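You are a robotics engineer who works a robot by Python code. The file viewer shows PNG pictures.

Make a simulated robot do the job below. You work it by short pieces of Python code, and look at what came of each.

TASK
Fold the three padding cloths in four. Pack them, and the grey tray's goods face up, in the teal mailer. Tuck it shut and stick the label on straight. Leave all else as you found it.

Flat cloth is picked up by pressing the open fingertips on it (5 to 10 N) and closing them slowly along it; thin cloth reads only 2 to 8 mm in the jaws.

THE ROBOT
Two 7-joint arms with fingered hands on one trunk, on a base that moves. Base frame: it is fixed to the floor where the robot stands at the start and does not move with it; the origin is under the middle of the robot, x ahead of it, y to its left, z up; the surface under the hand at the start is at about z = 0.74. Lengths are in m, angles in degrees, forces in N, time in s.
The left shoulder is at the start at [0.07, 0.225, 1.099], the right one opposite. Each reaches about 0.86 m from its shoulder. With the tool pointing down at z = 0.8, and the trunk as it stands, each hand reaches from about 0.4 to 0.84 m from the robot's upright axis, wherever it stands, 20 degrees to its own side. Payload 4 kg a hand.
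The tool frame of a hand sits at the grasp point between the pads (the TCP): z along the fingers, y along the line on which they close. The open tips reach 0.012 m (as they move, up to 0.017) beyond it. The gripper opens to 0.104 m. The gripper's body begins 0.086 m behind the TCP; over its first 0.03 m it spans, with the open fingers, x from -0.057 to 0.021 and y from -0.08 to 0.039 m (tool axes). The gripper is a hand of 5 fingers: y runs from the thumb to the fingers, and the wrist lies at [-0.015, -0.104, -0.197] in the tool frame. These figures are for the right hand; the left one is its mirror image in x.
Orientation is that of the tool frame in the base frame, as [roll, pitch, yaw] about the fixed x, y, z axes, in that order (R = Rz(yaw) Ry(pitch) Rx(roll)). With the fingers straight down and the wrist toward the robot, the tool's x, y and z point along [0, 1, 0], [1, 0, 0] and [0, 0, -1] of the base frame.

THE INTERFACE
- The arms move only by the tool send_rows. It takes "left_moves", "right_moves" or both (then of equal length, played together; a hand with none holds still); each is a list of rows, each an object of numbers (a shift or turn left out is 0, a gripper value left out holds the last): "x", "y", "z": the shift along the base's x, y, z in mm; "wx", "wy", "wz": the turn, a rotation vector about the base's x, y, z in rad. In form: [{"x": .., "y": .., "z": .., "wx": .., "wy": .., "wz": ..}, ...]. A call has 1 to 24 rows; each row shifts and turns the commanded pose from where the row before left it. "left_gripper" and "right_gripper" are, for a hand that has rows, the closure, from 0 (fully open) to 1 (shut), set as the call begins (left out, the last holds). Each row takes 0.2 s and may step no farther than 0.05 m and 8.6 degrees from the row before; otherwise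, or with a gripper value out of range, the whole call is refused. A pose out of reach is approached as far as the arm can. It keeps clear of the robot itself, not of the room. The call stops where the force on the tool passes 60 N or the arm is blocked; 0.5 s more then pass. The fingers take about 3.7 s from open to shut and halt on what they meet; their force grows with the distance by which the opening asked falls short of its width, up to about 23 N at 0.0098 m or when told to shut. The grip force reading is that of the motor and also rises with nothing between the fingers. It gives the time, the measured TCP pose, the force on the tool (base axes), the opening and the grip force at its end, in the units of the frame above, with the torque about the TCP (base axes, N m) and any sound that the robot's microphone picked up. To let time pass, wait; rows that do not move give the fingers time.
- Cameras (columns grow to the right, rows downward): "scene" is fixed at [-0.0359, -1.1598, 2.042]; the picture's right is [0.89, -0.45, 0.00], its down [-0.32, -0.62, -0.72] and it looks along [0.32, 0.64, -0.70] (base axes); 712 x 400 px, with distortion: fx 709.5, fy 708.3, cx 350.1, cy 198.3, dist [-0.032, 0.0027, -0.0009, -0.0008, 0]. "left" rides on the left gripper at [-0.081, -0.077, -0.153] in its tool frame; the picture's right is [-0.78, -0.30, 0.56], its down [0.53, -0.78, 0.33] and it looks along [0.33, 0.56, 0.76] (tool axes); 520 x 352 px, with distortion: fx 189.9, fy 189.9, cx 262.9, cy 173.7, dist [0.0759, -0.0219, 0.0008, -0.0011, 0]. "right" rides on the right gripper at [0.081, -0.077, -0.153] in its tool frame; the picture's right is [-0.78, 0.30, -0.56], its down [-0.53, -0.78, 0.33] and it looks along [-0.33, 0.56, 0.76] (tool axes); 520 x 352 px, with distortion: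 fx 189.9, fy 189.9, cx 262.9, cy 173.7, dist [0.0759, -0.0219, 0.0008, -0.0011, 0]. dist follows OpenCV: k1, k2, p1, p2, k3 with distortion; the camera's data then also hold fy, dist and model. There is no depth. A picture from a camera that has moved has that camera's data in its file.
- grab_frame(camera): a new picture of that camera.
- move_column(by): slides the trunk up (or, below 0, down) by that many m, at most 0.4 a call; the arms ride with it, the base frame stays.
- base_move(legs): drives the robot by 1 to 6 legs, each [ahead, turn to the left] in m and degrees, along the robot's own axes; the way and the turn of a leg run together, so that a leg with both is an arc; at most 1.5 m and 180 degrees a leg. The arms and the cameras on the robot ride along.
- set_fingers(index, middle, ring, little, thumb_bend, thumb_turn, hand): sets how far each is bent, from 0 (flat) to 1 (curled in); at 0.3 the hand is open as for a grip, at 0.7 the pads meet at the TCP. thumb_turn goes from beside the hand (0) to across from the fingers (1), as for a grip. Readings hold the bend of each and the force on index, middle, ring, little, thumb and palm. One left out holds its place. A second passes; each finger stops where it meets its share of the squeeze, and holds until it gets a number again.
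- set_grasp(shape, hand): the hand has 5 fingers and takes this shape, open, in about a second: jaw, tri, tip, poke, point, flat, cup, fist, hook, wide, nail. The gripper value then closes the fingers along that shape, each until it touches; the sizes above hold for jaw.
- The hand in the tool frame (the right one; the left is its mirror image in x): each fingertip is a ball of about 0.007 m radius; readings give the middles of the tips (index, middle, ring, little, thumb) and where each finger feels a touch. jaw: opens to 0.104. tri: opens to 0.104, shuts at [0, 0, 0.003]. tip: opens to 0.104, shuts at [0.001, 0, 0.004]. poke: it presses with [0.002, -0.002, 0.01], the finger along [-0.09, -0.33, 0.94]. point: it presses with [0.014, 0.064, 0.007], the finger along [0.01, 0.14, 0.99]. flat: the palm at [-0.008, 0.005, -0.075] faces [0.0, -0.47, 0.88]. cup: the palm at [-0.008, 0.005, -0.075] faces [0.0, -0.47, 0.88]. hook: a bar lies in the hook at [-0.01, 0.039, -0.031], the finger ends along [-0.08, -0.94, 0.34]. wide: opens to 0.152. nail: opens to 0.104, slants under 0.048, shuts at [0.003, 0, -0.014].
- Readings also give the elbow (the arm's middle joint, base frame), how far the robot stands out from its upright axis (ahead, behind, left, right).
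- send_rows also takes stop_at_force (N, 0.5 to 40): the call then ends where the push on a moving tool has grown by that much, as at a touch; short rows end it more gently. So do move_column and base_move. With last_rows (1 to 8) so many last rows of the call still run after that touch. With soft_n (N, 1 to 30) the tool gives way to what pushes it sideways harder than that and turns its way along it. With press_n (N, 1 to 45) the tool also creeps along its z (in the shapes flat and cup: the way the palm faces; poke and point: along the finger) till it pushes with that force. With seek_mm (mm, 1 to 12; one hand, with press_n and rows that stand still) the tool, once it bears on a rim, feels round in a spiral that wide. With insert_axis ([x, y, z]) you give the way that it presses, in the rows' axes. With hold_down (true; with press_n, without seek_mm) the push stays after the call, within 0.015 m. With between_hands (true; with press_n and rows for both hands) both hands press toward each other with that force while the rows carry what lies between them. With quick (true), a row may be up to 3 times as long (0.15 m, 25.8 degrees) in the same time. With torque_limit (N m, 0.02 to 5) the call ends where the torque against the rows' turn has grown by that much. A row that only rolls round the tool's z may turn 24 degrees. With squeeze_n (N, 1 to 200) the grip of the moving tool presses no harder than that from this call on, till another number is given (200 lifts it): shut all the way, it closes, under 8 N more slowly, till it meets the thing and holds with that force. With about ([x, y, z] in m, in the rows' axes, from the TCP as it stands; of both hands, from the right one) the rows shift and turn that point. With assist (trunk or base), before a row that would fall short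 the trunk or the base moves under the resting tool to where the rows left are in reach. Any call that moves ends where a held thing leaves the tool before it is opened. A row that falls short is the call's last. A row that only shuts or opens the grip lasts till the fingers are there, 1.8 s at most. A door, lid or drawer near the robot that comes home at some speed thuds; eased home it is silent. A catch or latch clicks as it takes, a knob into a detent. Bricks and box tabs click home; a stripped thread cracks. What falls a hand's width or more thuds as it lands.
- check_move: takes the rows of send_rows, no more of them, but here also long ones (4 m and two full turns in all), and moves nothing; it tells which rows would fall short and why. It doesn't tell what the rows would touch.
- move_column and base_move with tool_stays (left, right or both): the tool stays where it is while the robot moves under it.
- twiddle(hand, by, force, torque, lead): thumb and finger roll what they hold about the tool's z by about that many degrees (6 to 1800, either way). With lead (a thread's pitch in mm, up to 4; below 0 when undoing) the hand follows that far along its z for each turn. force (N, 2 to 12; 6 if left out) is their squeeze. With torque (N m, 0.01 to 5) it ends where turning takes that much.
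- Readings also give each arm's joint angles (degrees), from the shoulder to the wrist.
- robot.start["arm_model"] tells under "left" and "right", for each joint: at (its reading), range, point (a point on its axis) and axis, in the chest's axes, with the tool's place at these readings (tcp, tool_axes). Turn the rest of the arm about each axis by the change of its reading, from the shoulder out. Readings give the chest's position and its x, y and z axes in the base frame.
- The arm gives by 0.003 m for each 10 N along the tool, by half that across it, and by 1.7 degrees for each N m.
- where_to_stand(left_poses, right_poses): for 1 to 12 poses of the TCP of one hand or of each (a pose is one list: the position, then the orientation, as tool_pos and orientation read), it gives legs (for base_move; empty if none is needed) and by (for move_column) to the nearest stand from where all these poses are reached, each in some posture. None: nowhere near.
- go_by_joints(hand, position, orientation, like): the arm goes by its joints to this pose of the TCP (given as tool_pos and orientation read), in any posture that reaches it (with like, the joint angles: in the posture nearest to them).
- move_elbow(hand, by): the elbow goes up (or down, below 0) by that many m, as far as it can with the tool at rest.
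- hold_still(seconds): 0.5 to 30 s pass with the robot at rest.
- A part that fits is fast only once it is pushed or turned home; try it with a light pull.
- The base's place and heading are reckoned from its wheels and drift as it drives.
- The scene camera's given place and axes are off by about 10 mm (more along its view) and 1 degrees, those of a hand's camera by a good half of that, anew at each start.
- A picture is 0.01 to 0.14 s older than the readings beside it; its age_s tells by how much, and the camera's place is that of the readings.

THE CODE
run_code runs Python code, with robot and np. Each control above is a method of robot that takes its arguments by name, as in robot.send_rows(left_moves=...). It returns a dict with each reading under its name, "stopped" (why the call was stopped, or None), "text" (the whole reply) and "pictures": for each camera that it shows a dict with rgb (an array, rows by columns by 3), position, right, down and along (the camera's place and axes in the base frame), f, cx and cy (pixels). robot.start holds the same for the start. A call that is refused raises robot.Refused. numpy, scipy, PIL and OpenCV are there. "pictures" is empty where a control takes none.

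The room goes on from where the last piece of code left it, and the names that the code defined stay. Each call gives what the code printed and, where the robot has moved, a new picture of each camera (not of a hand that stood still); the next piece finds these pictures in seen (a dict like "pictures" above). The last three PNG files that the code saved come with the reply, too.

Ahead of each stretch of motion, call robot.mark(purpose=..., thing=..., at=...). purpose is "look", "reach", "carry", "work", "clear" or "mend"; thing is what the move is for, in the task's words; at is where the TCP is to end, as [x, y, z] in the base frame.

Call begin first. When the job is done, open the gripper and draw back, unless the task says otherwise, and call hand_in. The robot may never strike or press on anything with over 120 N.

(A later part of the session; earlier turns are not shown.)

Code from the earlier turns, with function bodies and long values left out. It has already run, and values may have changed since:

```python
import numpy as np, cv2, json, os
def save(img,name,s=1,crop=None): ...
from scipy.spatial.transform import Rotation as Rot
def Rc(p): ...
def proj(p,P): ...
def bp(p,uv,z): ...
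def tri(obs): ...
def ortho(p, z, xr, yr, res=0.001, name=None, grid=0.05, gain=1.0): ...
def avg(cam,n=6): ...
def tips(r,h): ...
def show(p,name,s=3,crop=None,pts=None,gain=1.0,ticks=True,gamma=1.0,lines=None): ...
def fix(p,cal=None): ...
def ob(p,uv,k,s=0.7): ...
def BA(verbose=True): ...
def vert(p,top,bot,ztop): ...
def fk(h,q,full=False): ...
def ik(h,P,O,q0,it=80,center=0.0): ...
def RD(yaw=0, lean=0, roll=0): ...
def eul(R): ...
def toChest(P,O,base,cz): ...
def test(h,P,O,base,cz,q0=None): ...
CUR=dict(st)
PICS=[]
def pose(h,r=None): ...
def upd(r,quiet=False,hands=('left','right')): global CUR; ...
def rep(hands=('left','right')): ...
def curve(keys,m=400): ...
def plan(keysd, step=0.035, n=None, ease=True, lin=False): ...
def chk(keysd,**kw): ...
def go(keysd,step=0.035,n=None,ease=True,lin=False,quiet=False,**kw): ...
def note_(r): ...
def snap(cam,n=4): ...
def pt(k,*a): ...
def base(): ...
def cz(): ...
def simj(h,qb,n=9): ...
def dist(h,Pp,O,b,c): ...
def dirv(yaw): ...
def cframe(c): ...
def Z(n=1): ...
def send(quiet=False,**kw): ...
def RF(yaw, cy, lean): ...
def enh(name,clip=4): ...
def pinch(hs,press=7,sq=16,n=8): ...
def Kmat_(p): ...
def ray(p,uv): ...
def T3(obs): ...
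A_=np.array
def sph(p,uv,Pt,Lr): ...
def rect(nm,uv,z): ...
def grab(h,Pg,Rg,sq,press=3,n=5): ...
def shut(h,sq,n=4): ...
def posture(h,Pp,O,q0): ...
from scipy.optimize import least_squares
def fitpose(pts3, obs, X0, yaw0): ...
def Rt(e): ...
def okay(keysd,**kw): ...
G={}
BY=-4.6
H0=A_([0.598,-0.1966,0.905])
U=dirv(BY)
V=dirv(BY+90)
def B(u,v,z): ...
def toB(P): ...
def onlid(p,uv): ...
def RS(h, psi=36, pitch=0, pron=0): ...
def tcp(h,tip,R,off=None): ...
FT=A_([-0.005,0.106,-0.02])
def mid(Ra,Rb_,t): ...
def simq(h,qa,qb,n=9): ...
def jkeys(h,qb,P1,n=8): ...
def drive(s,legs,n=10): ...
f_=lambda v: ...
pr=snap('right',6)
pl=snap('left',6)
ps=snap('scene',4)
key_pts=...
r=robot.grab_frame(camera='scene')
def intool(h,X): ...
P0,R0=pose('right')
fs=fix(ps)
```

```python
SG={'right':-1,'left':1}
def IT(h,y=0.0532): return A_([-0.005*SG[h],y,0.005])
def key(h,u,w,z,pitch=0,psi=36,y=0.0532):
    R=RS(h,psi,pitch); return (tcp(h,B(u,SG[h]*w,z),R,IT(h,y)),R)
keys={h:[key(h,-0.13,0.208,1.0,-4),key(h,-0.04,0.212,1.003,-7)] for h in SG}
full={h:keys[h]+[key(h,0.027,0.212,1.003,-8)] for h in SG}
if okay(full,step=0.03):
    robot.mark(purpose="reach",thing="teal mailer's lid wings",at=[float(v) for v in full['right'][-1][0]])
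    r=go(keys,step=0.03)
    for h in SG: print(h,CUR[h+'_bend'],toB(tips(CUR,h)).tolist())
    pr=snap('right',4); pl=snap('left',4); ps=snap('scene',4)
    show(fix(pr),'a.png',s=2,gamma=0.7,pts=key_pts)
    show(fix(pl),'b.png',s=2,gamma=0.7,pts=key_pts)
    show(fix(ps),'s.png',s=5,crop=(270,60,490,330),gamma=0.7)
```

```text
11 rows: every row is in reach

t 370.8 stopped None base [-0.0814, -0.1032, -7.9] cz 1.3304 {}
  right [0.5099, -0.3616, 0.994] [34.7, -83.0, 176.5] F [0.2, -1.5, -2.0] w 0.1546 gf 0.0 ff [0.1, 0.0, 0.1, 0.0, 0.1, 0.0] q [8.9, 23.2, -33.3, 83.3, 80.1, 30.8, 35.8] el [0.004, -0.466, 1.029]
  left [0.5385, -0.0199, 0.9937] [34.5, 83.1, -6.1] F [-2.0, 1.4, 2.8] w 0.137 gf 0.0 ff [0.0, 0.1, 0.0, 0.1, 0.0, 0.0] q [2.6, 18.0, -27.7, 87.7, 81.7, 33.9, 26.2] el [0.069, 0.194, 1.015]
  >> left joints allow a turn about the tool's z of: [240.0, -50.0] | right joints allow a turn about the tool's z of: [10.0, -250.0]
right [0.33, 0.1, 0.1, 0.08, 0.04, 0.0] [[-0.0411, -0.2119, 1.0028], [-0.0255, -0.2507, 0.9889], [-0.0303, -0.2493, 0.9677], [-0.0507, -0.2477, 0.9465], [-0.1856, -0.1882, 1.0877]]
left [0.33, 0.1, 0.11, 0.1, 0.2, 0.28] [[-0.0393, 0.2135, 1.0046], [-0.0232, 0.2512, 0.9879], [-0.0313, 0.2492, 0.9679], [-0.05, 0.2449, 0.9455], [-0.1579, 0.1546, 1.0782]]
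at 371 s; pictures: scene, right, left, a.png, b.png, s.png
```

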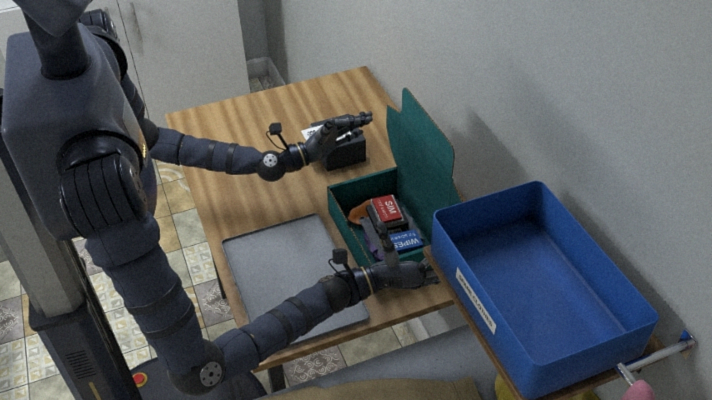

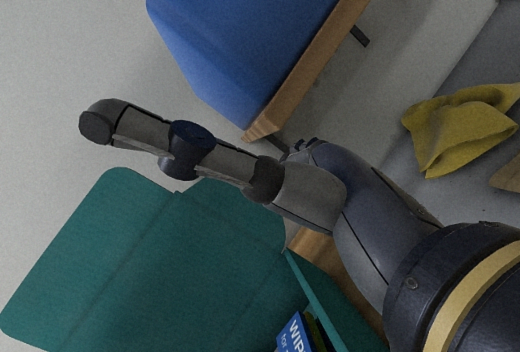

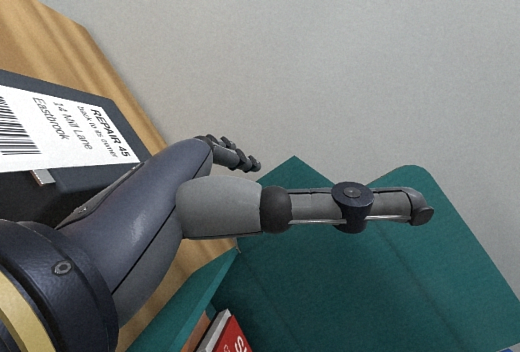

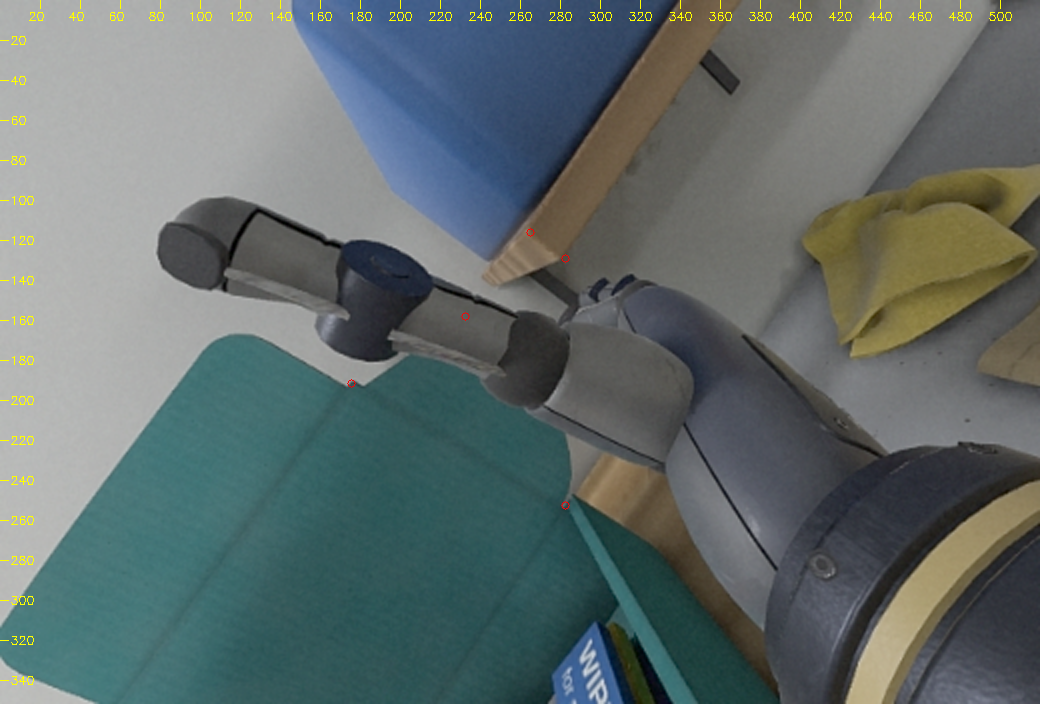

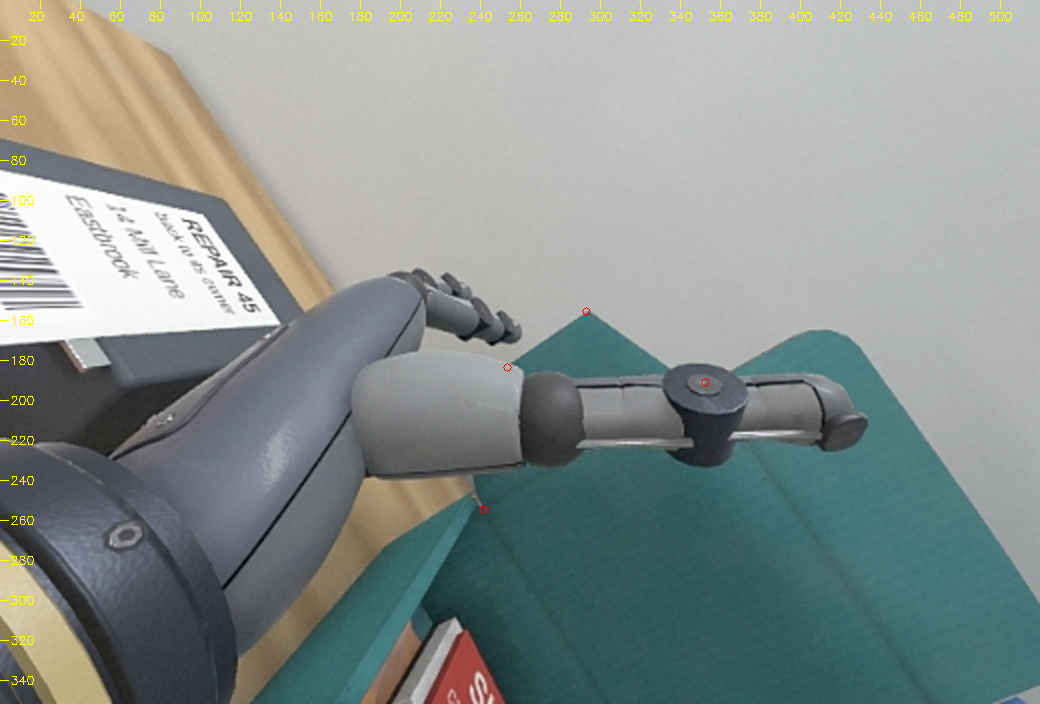

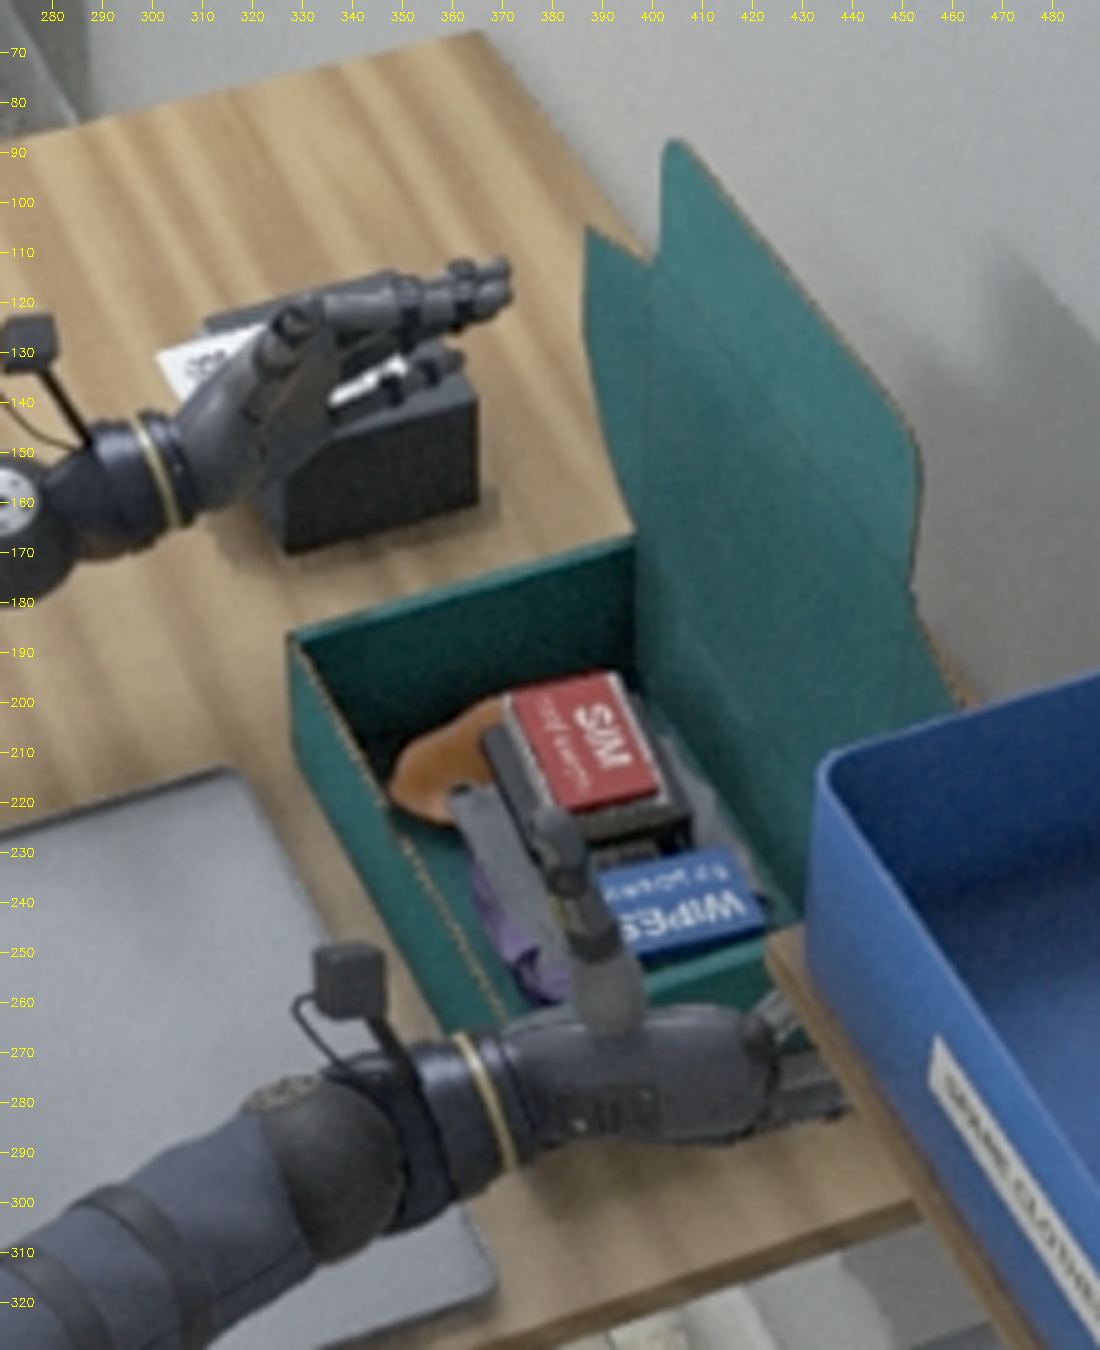

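```python
idx=[p['id'] for p in PICS if p['cam']!='scene'][-4:]; print([(i,PICS[i]['cam']) for i in idx])
r0,l0,r1,l1=[PICS[i] for i in idx]
MODEL={'Lt':(0,0.1978,1.0445),'Rt':(0,-0.1978,1.0445),'Lc':(0,0.1217,1.079),'Rc':(0,-0.1217,1.079),'Lk':(0,0.1975,0.980),'Rk':(0,-0.1975,0.98),'FR':(-0.179,-0.1335,0.904)}
ob_=[(l0,'Lt',(323.5,150)),(l0,'Lk',(297,167.5)),(l0,'Lc',(361.5,170.3)),(l0,'Rc',(436.5,277)),(l0,'Rt',(439.5,313)),(l0,'Rk',(407,319.5)),
(r0,'Rt',(197,165)),(r0,'Rc',(162,185.5)),(r0,'Lc',(89.5,284.5)),(r0,'Lt',(84.3,320.3)),(r0,'Lk',(118,326.7)),(r0,'Rk',(221,180)),
(r1,'Rc',(177,191.3)),(l1,'Lt',(294,154.7))]
def res(v):
    Rz=Rot.from_euler('z',BY+v[2],degrees=True).as_matrix(); out=[]
    for p,k,uv in ob_: out+=list(proj(fix(p),A_([H0[0]+v[0],H0[1]+v[1],v[3]])+Rz@A_(MODEL[k]))[0]-uv)
    return out
s_=least_squares(res,[0,0,0,0],x_scale=[.001,.001,1,.001]); print(s_.x.round(4),np.round(s_.fun,1))
print(toB(T3([(l0,(323.5,150)),(r0,(84.3,320.3)),(l1,(294,154.7))])[0]),toB(T3([(l0,(439.5,313)),(r0,(197,165))])[0]))
```

```text
[(177, 'right'), (178, 'left'), (180, 'right'), (181, 'left')]
[ 0.003   0.0014 -0.0085  0.0005] [ 0.5 -0.6  0.8 -1.1  0.4  0.8  0.4 -1.3  0.7  0.3 -1.5  0.3  1.3  0.
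  0.8 -0.2  0.  -0.2  0.7  0.4 -0.2  0.4  1.4 -0.  -1.  -0.5 -0.5 -0.3]
[[0.0029 0.1989 1.0452]] [[ 0.0024 -0.1948  1.0458]]
at 371 s; pictures: none, as the robot has not moved
```

```python
H0=H0+[0.003,0.0014,0]
keys={h:[key(h,0.0325,0.2115,1.003,-8)] for h in SG}
r=go(keys,step=0.025)
for h in ('right','left'):
    r=upd(robot.set_fingers(index=0.49,thumb_turn=0.36,thumb_bend=0.05,hand=h),True)
for h in SG: print(h,CUR[h+'_bend'],toB(tips(CUR,h)).tolist(),CUR[h+'_finger forces'],CUR[h+'_fingertips'][0])
def look(n=3):
    global pr,pl,ps
    pr=snap('right',n); pl=snap('left',n); ps=snap('scene',n)
    show(fix(pr),'a.png',s=3,crop=(90,60,430,340),gamma=0.7)
    show(fix(pl),'b.png',s=3,crop=(110,60,450,340),gamma=0.7)
    show(fix(ps),'s.png',s=5,crop=(270,60,490,330),gamma=0.7)
look()
```

```text
t 372.3 stopped None base [-0.0814, -0.1032, -7.9] cz 1.3302 {}
  right [0.5859, -0.3657, 0.9937] [36.1, -81.8, 175.7] F [0.1, 0.0, -1.0] w 0.1546 gf 0.0 ff [0.0, 0.0, 0.1, 0.1, 0.1, 0.0] q [23.2, 19.0, -38.9, 64.7, 73.1, 31.4, 48.3] el [0.082, -0.453, 1.046]
  left [0.6127, -0.0243, 0.9928] [35.1, 81.8, -5.5] F [-1.2, 1.1, 2.1] w 0.152 gf 0.1 ff [0.0, 0.0, 0.0, 0.1, 0.0, 0.1] q [16.2, 16.4, -31.4, 71.2, 77.7, 34.0, 36.1] el [0.14, 0.174, 1.028]
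  >> left joints allow a turn about the tool's z of: [70.0, -20.0] | right joints allow a turn about the tool's z of: [20.0, -50.0]
right [0.49, 0.1, 0.1, 0.1, 0.03, 0.35] [[0.0214, -0.1975, 1.0033], [0.0485, -0.2503, 0.9896], [0.044, -0.249, 0.9684], [0.0234, -0.2465, 0.9468], [-0.0878, -0.1446, 1.0689]] [0.1, 0.1, 0.1, 0.0, 0.0, 0.1] [0.0065, 0.0352, 0.004]
left [0.34, 0.1, 0.11, 0.07, 0.04, 0.28] [[0.0304, 0.2096, 1.0047], [0.0483, 0.2513, 0.9881], [0.0406, 0.2493, 0.968], [0.0218, 0.2477, 0.9456], [-0.0936, 0.1504, 1.0721]] [0.1, 0.1, 0.1, 0.0, 0.1, 0.0] [-0.0073, 0.0508, 0.005]
at 375 s; pictures: scene, right, left, a.png, b.png, s.png
```

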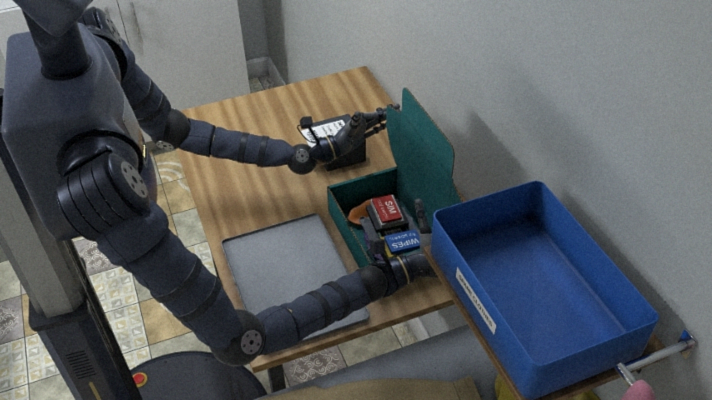

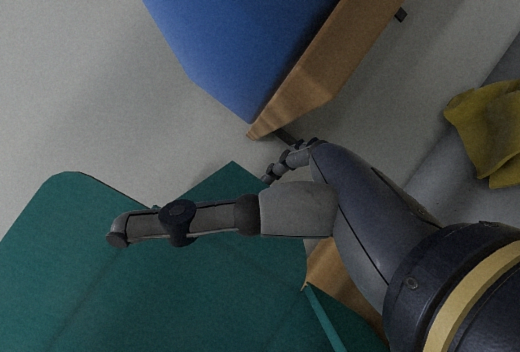

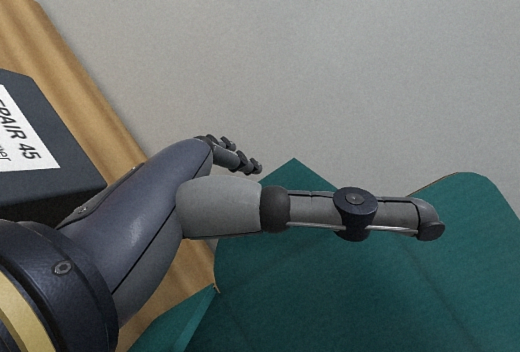

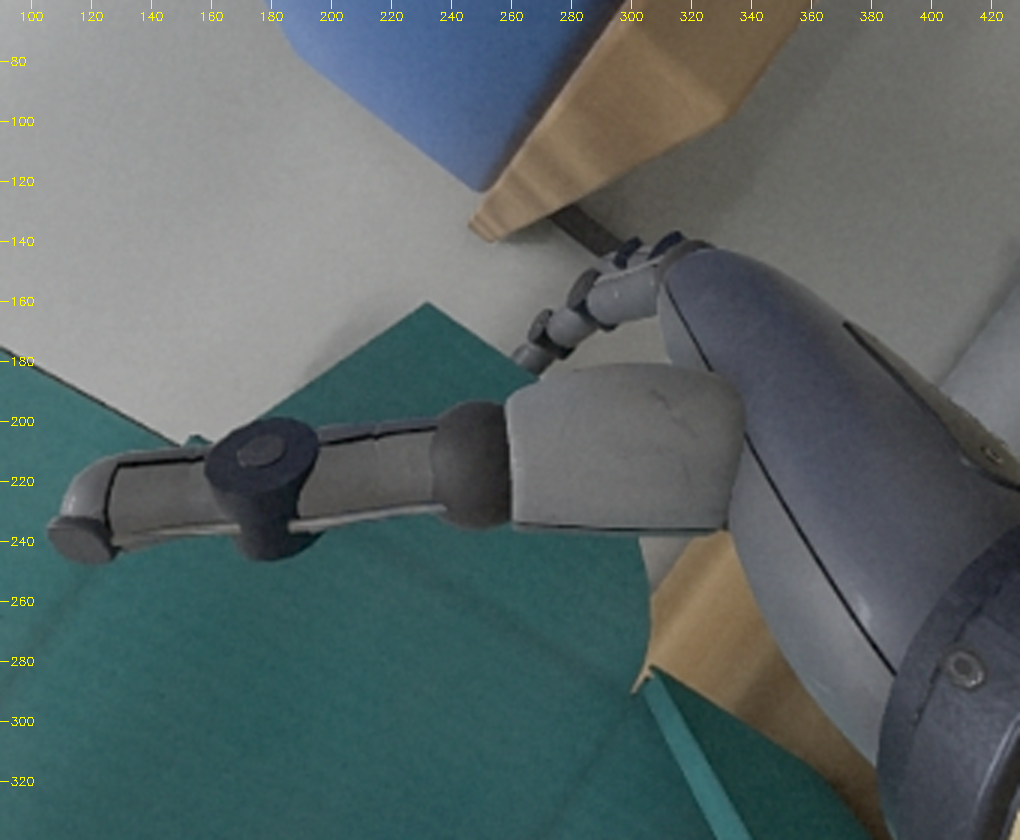

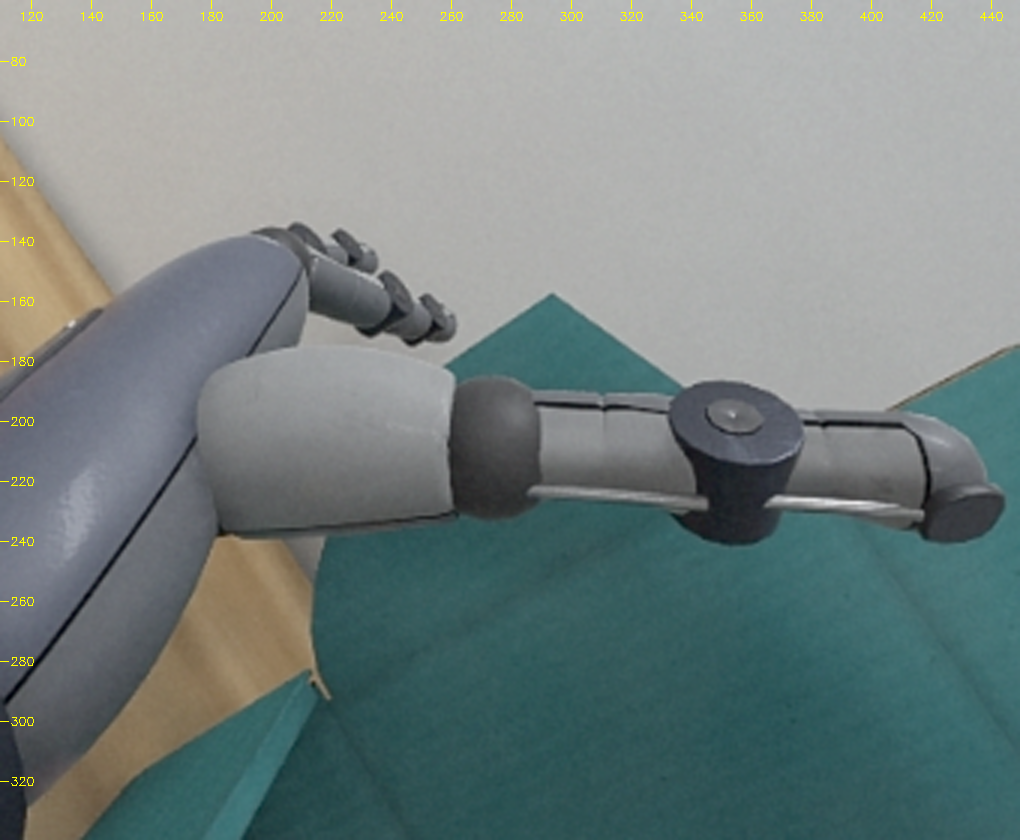

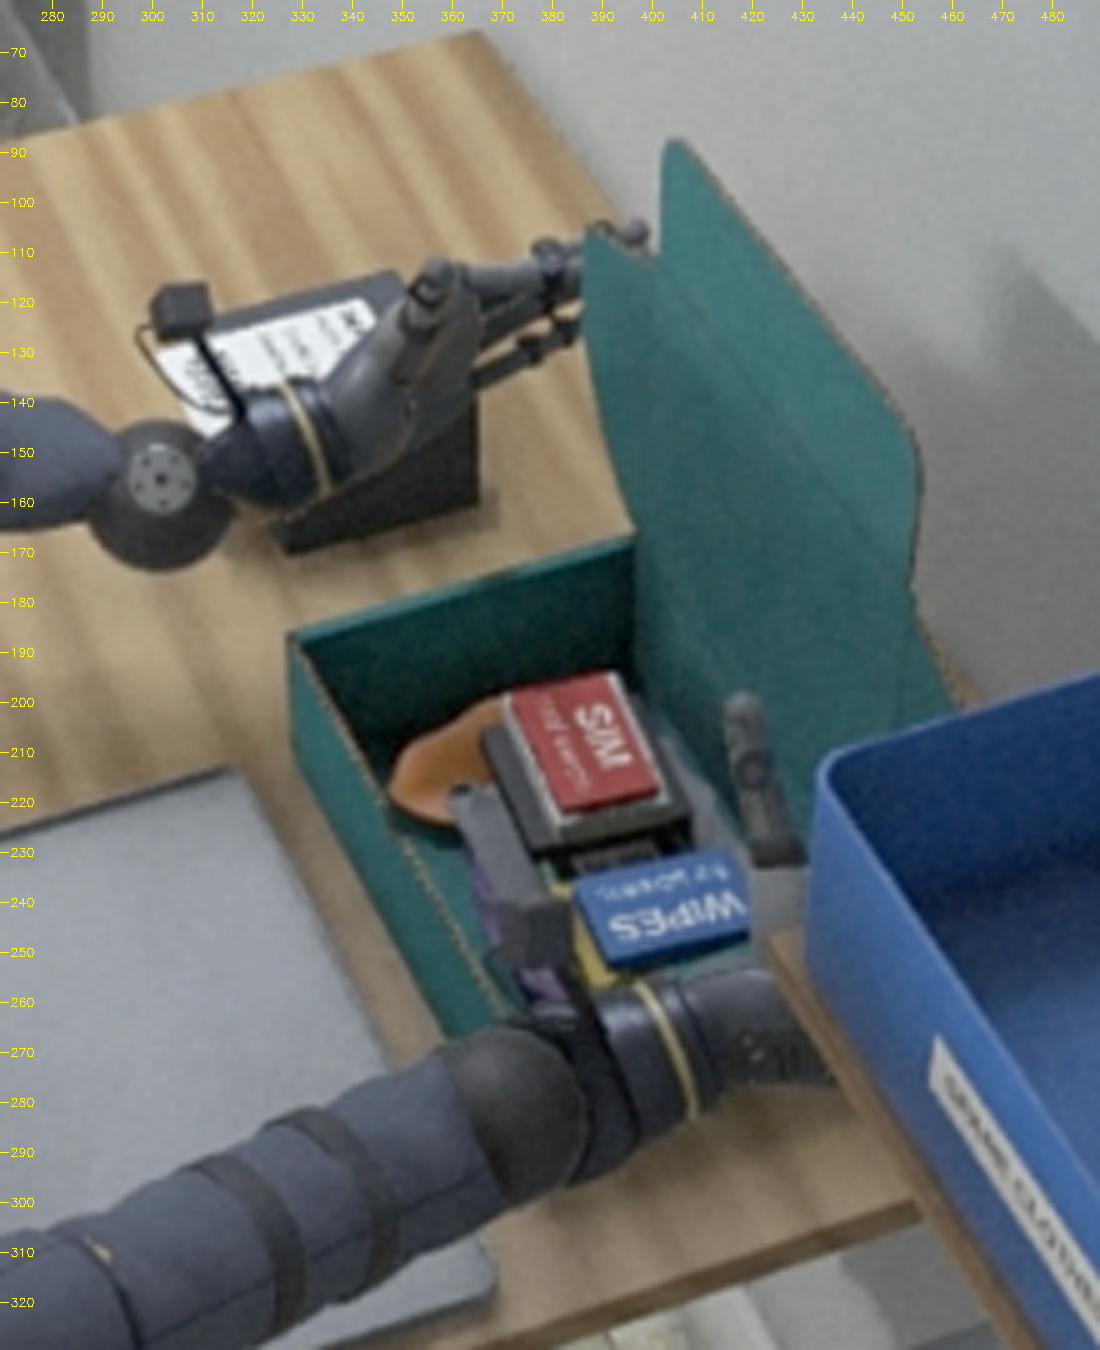

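```python
def wingtip(al,lid=90,s=0.098):
    # index tip (u,w,z) for wing angle al with the lid upright
    a=np.radians(al)
    if al<=57: return (-0.0758*np.sin(a)+0.0207, 0.122+0.0758*np.cos(a)-0.0043)
    d_=0.0575; rho=0.0085
    return (-d_*np.sin(a)+rho*np.cos(a), 0.122+d_*np.cos(a)+rho*np.sin(a))
print([np.round(wingtip(a),4) for a in (0,20,35,57,58,75,90,98)])
send(True,right_moves=Z(2),left_moves=Z(2))
print(CUR['left_bend'],CUR['left_finger forces'])
keys={h:[key(h,*wingtip(a),1.003,-8,y=0.035) for a in (0,12,24,35)] for h in SG}
robot.mark(purpose="work",thing="teal mailer's lid wings",at=[float(v) for v in keys['right'][-1][0]])
r=go(keys,step=0.008,stop_at_force=12)
for h in SG: print(h,CUR[h+'_bend'],toB(tips(CUR,h))[0].tolist(),CUR[h+'_finger forces'],CUR[h+'_fingertips'][0])
look()
```

```text
[array([0.0207, 0.1935]), array([-0.0052,  0.1889]), array([-0.0228,  0.1798]), array([-0.0429,  0.159 ]), array([-0.0443,  0.1597]), array([-0.0533,  0.1451]), array([-0.0575,  0.1305]), array([-0.0581,  0.1224])]
[0.34, 0.1, 0.11, 0.09, 0.05, 0.37] [0.1, 0.0, 0.0, 0.0, 0.0, 0.0]
t 378.2 stopped None base [-0.0814, -0.1032, -7.9] cz 1.3302 {}
  right [0.5424, -0.3466, 0.9938] [36.6, -81.9, 174.6] F [1.4, -1.6, -2.5] w 0.1242 gf 1.2 ff [2.0, 0.1, 0.0, 0.1, 0.0, 0.0] q [14.2, 19.0, -34.6, 76.0, 76.0, 31.2, 38.9] el [0.036, -0.447, 1.028]
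  left [0.5677, -0.0363, 0.9946] [37.5, 82.1, -3.0] F [0.6, 3.6, 2.4] w 0.1414 gf 1.8 ff [2.9, 0.1, 0.0, 0.1, 0.1, 0.0] q [8.3, 15.4, -29.2, 81.0, 79.6, 34.4, 28.2] el [0.098, 0.175, 1.0151]
  >> left_touch: [[-0.0068, 0.0502, -0.0059], -, -, -, -] | right_touch: [[0.0071, 0.0363, -0.0096], -, -, -, -] | left joints allow a turn about the tool's z of: [360.0, -50.0] | right joints allow a turn about the tool's z of: [10.0, -80.0]
right [0.47, 0.1, 0.1, 0.1, 0.03, 0.34] [-0.0238, -0.1825, 1.0032] [2.0, 0.1, 0.0, 0.1, 0.0, 0.0] [0.0061, 0.0356, 0.0034]
left [0.29, 0.1, 0.11, 0.09, 0.08, 0.36] [-0.009, 0.202, 1.0055] [2.9, 0.1, 0.0, 0.1, 0.1, 0.0] [-0.0055, 0.0598, 0.0037]
at 378 s; pictures: scene, right, left, a.png, b.png, s.png
```

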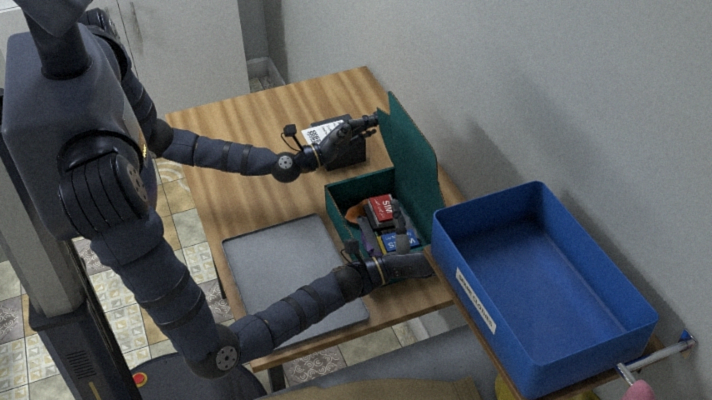

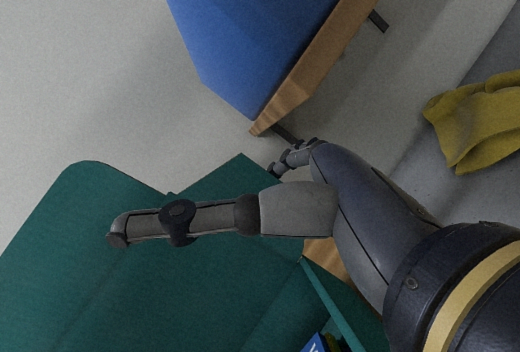

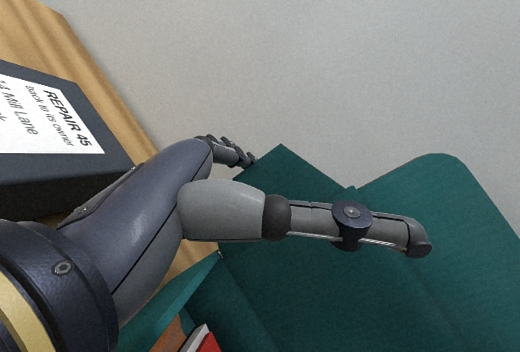

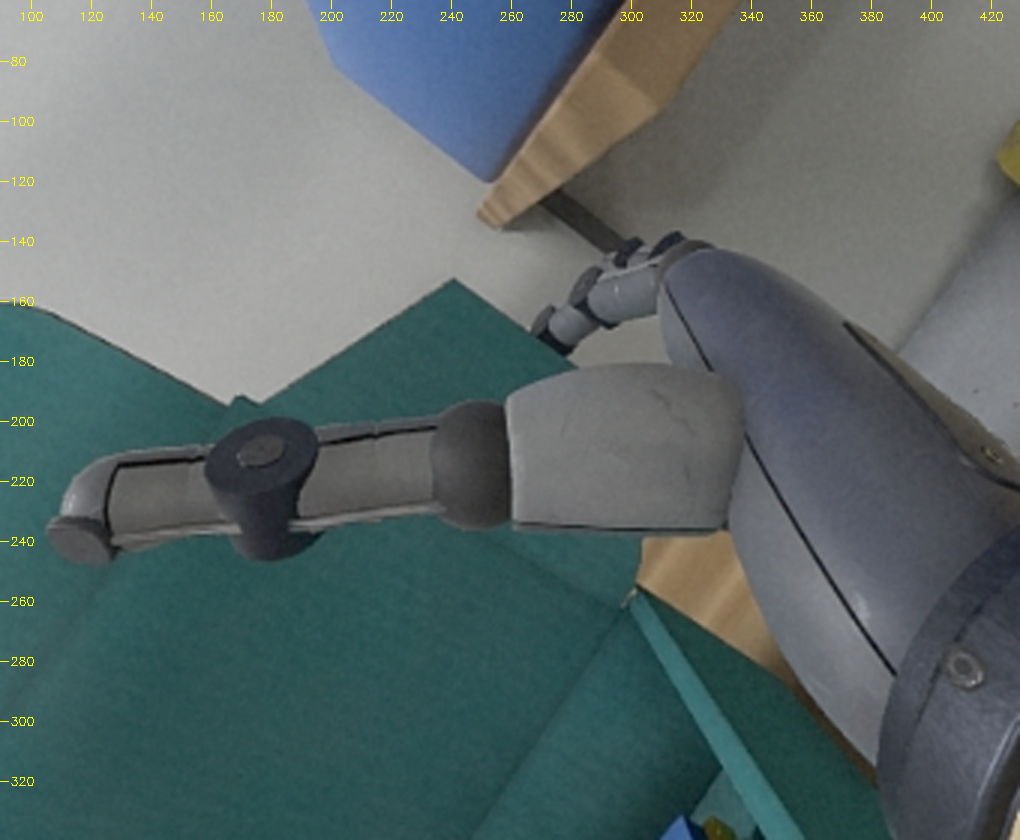

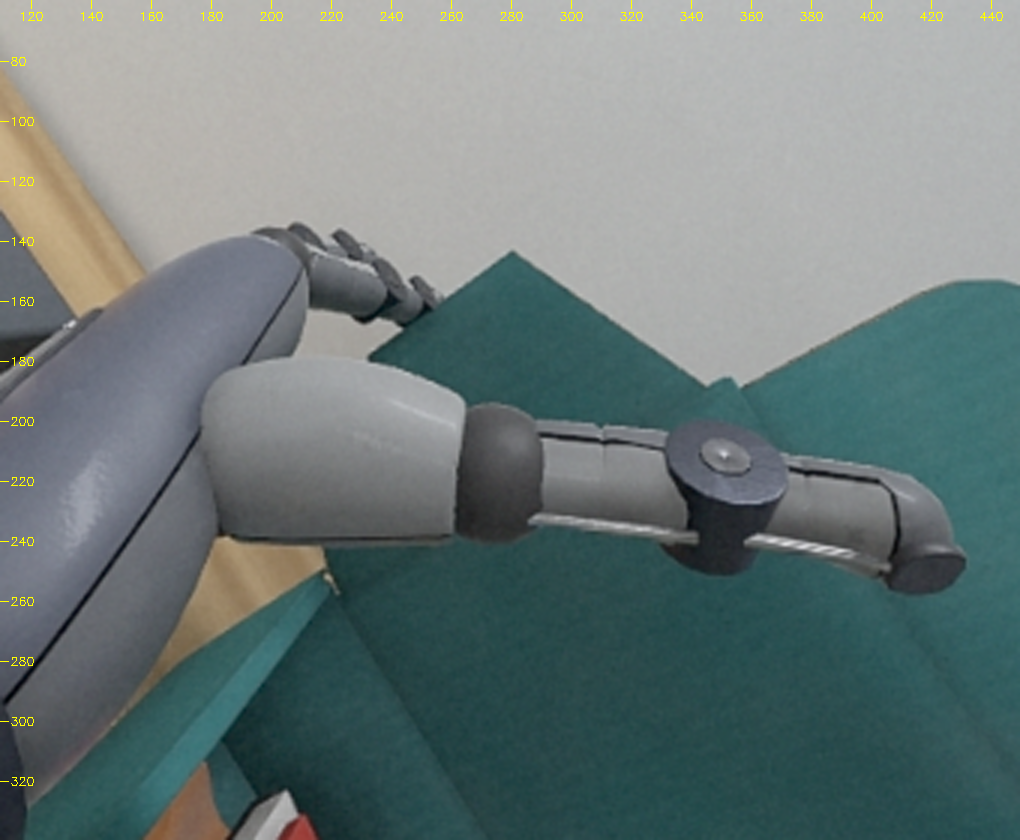

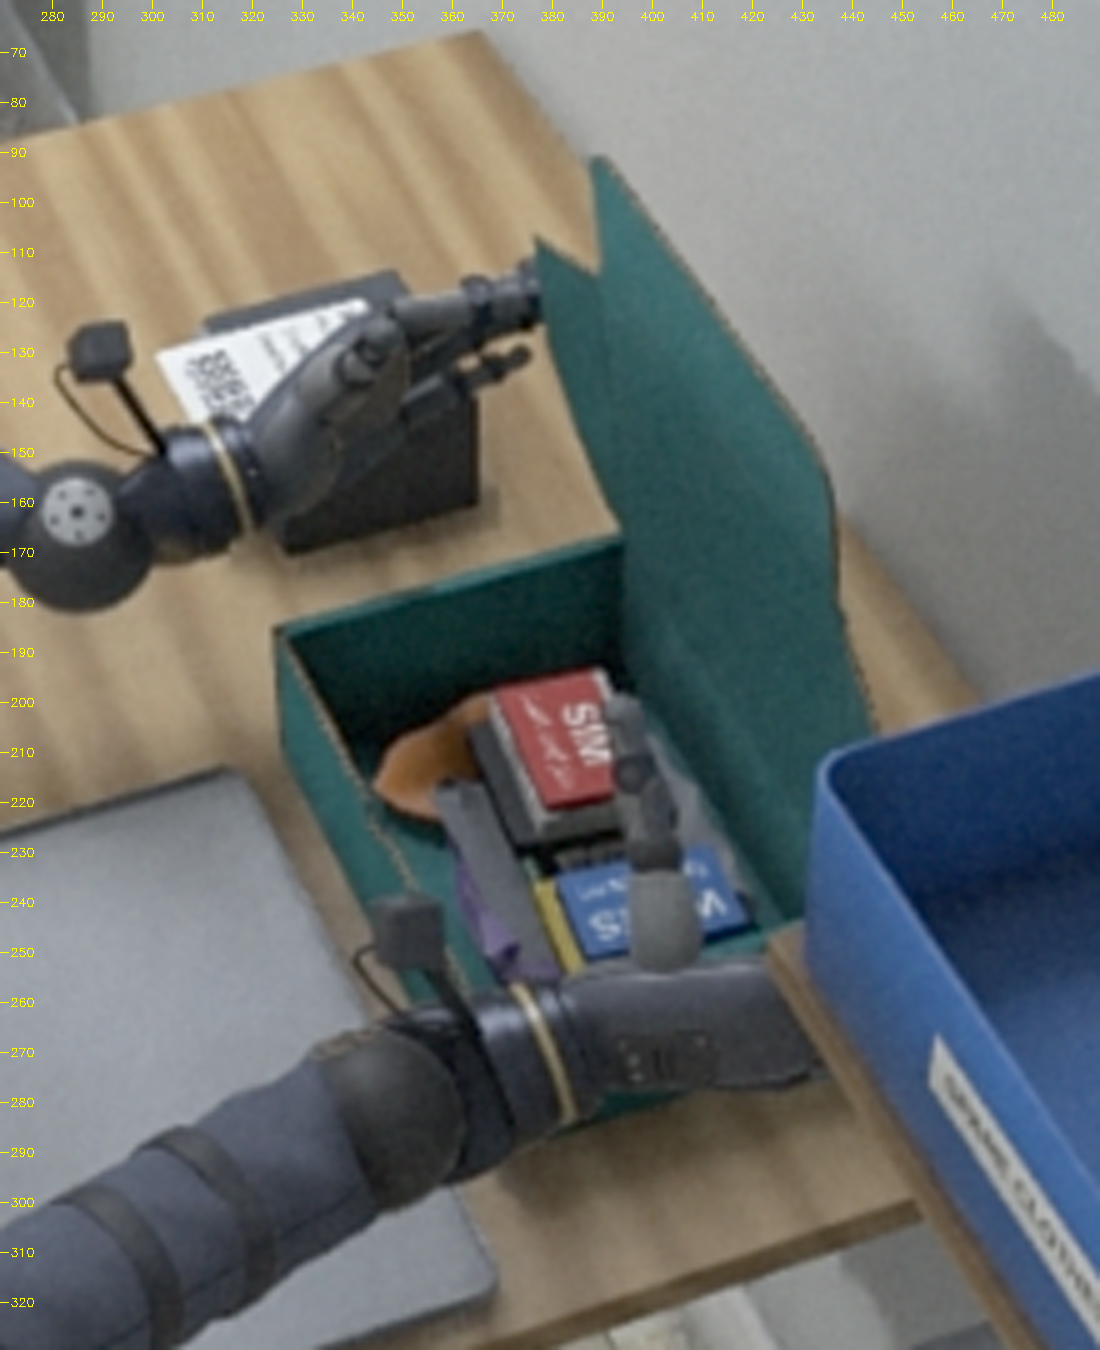

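```python
print(MODEL); print(G)
print(H0,BY,U,V,IT,SG,FT)
look(3)
```

```text
{'Lt': (0, 0.1978, 1.0445), 'Rt': (0, -0.1978, 1.0445), 'Lc': (0, 0.1217, 1.079), 'Rc': (0, -0.1217, 1.079), 'Lk': (0, 0.1975, 0.98), 'Rk': (0, -0.1975, 0.98), 'FR': (-0.179, -0.1335, 0.904)}
{'Lwing_tip': array([0.6132, 0.0017, 1.0439]), 'Lwing_root': array([ 0.6053, -0.0726,  1.0723]), 'Lcorner': array([ 0.6062, -0.0741,  1.0785]), 'Lknee': array([6.121e-01, 3.000e-04, 9.794e-01]), 'Rwing_tip': array([ 0.5838, -0.3928,  1.0458]), 'Rwing_root': array([ 0.5853, -0.3163,  1.0717]), 'Rcorner': array([ 0.5875, -0.3166,  1.0795]), 'Rknee': array([ 0.5681, -0.3841,  0.9862]), 'Rhinge': array([ 0.5894, -0.3203,  0.9064]), 'Lhinge': array([ 0.6067, -0.073 ,  0.9066]), 'FL': array([ 0.4307, -0.0497,  0.9038]), 'FR': array([ 0.4087, -0.3159,  0.9041]), 'shelf_bot': array([ 0.4597, -0.4232,  1.0322]), 'shelf_top': array([ 0.459 , -0.4225,  1.0482])}
[ 0.601  -0.1952  0.905 ] -4.6 [ 0.99677888 -0.08019892  0.        ] [0.08019892 0.99677888 0.        ] <function IT at 0x7feb60fef420> {'right': -1, 'left': 1} [-0.005  0.106 -0.02 ]
at 378 s; pictures: a.png, b.png, s.png
```

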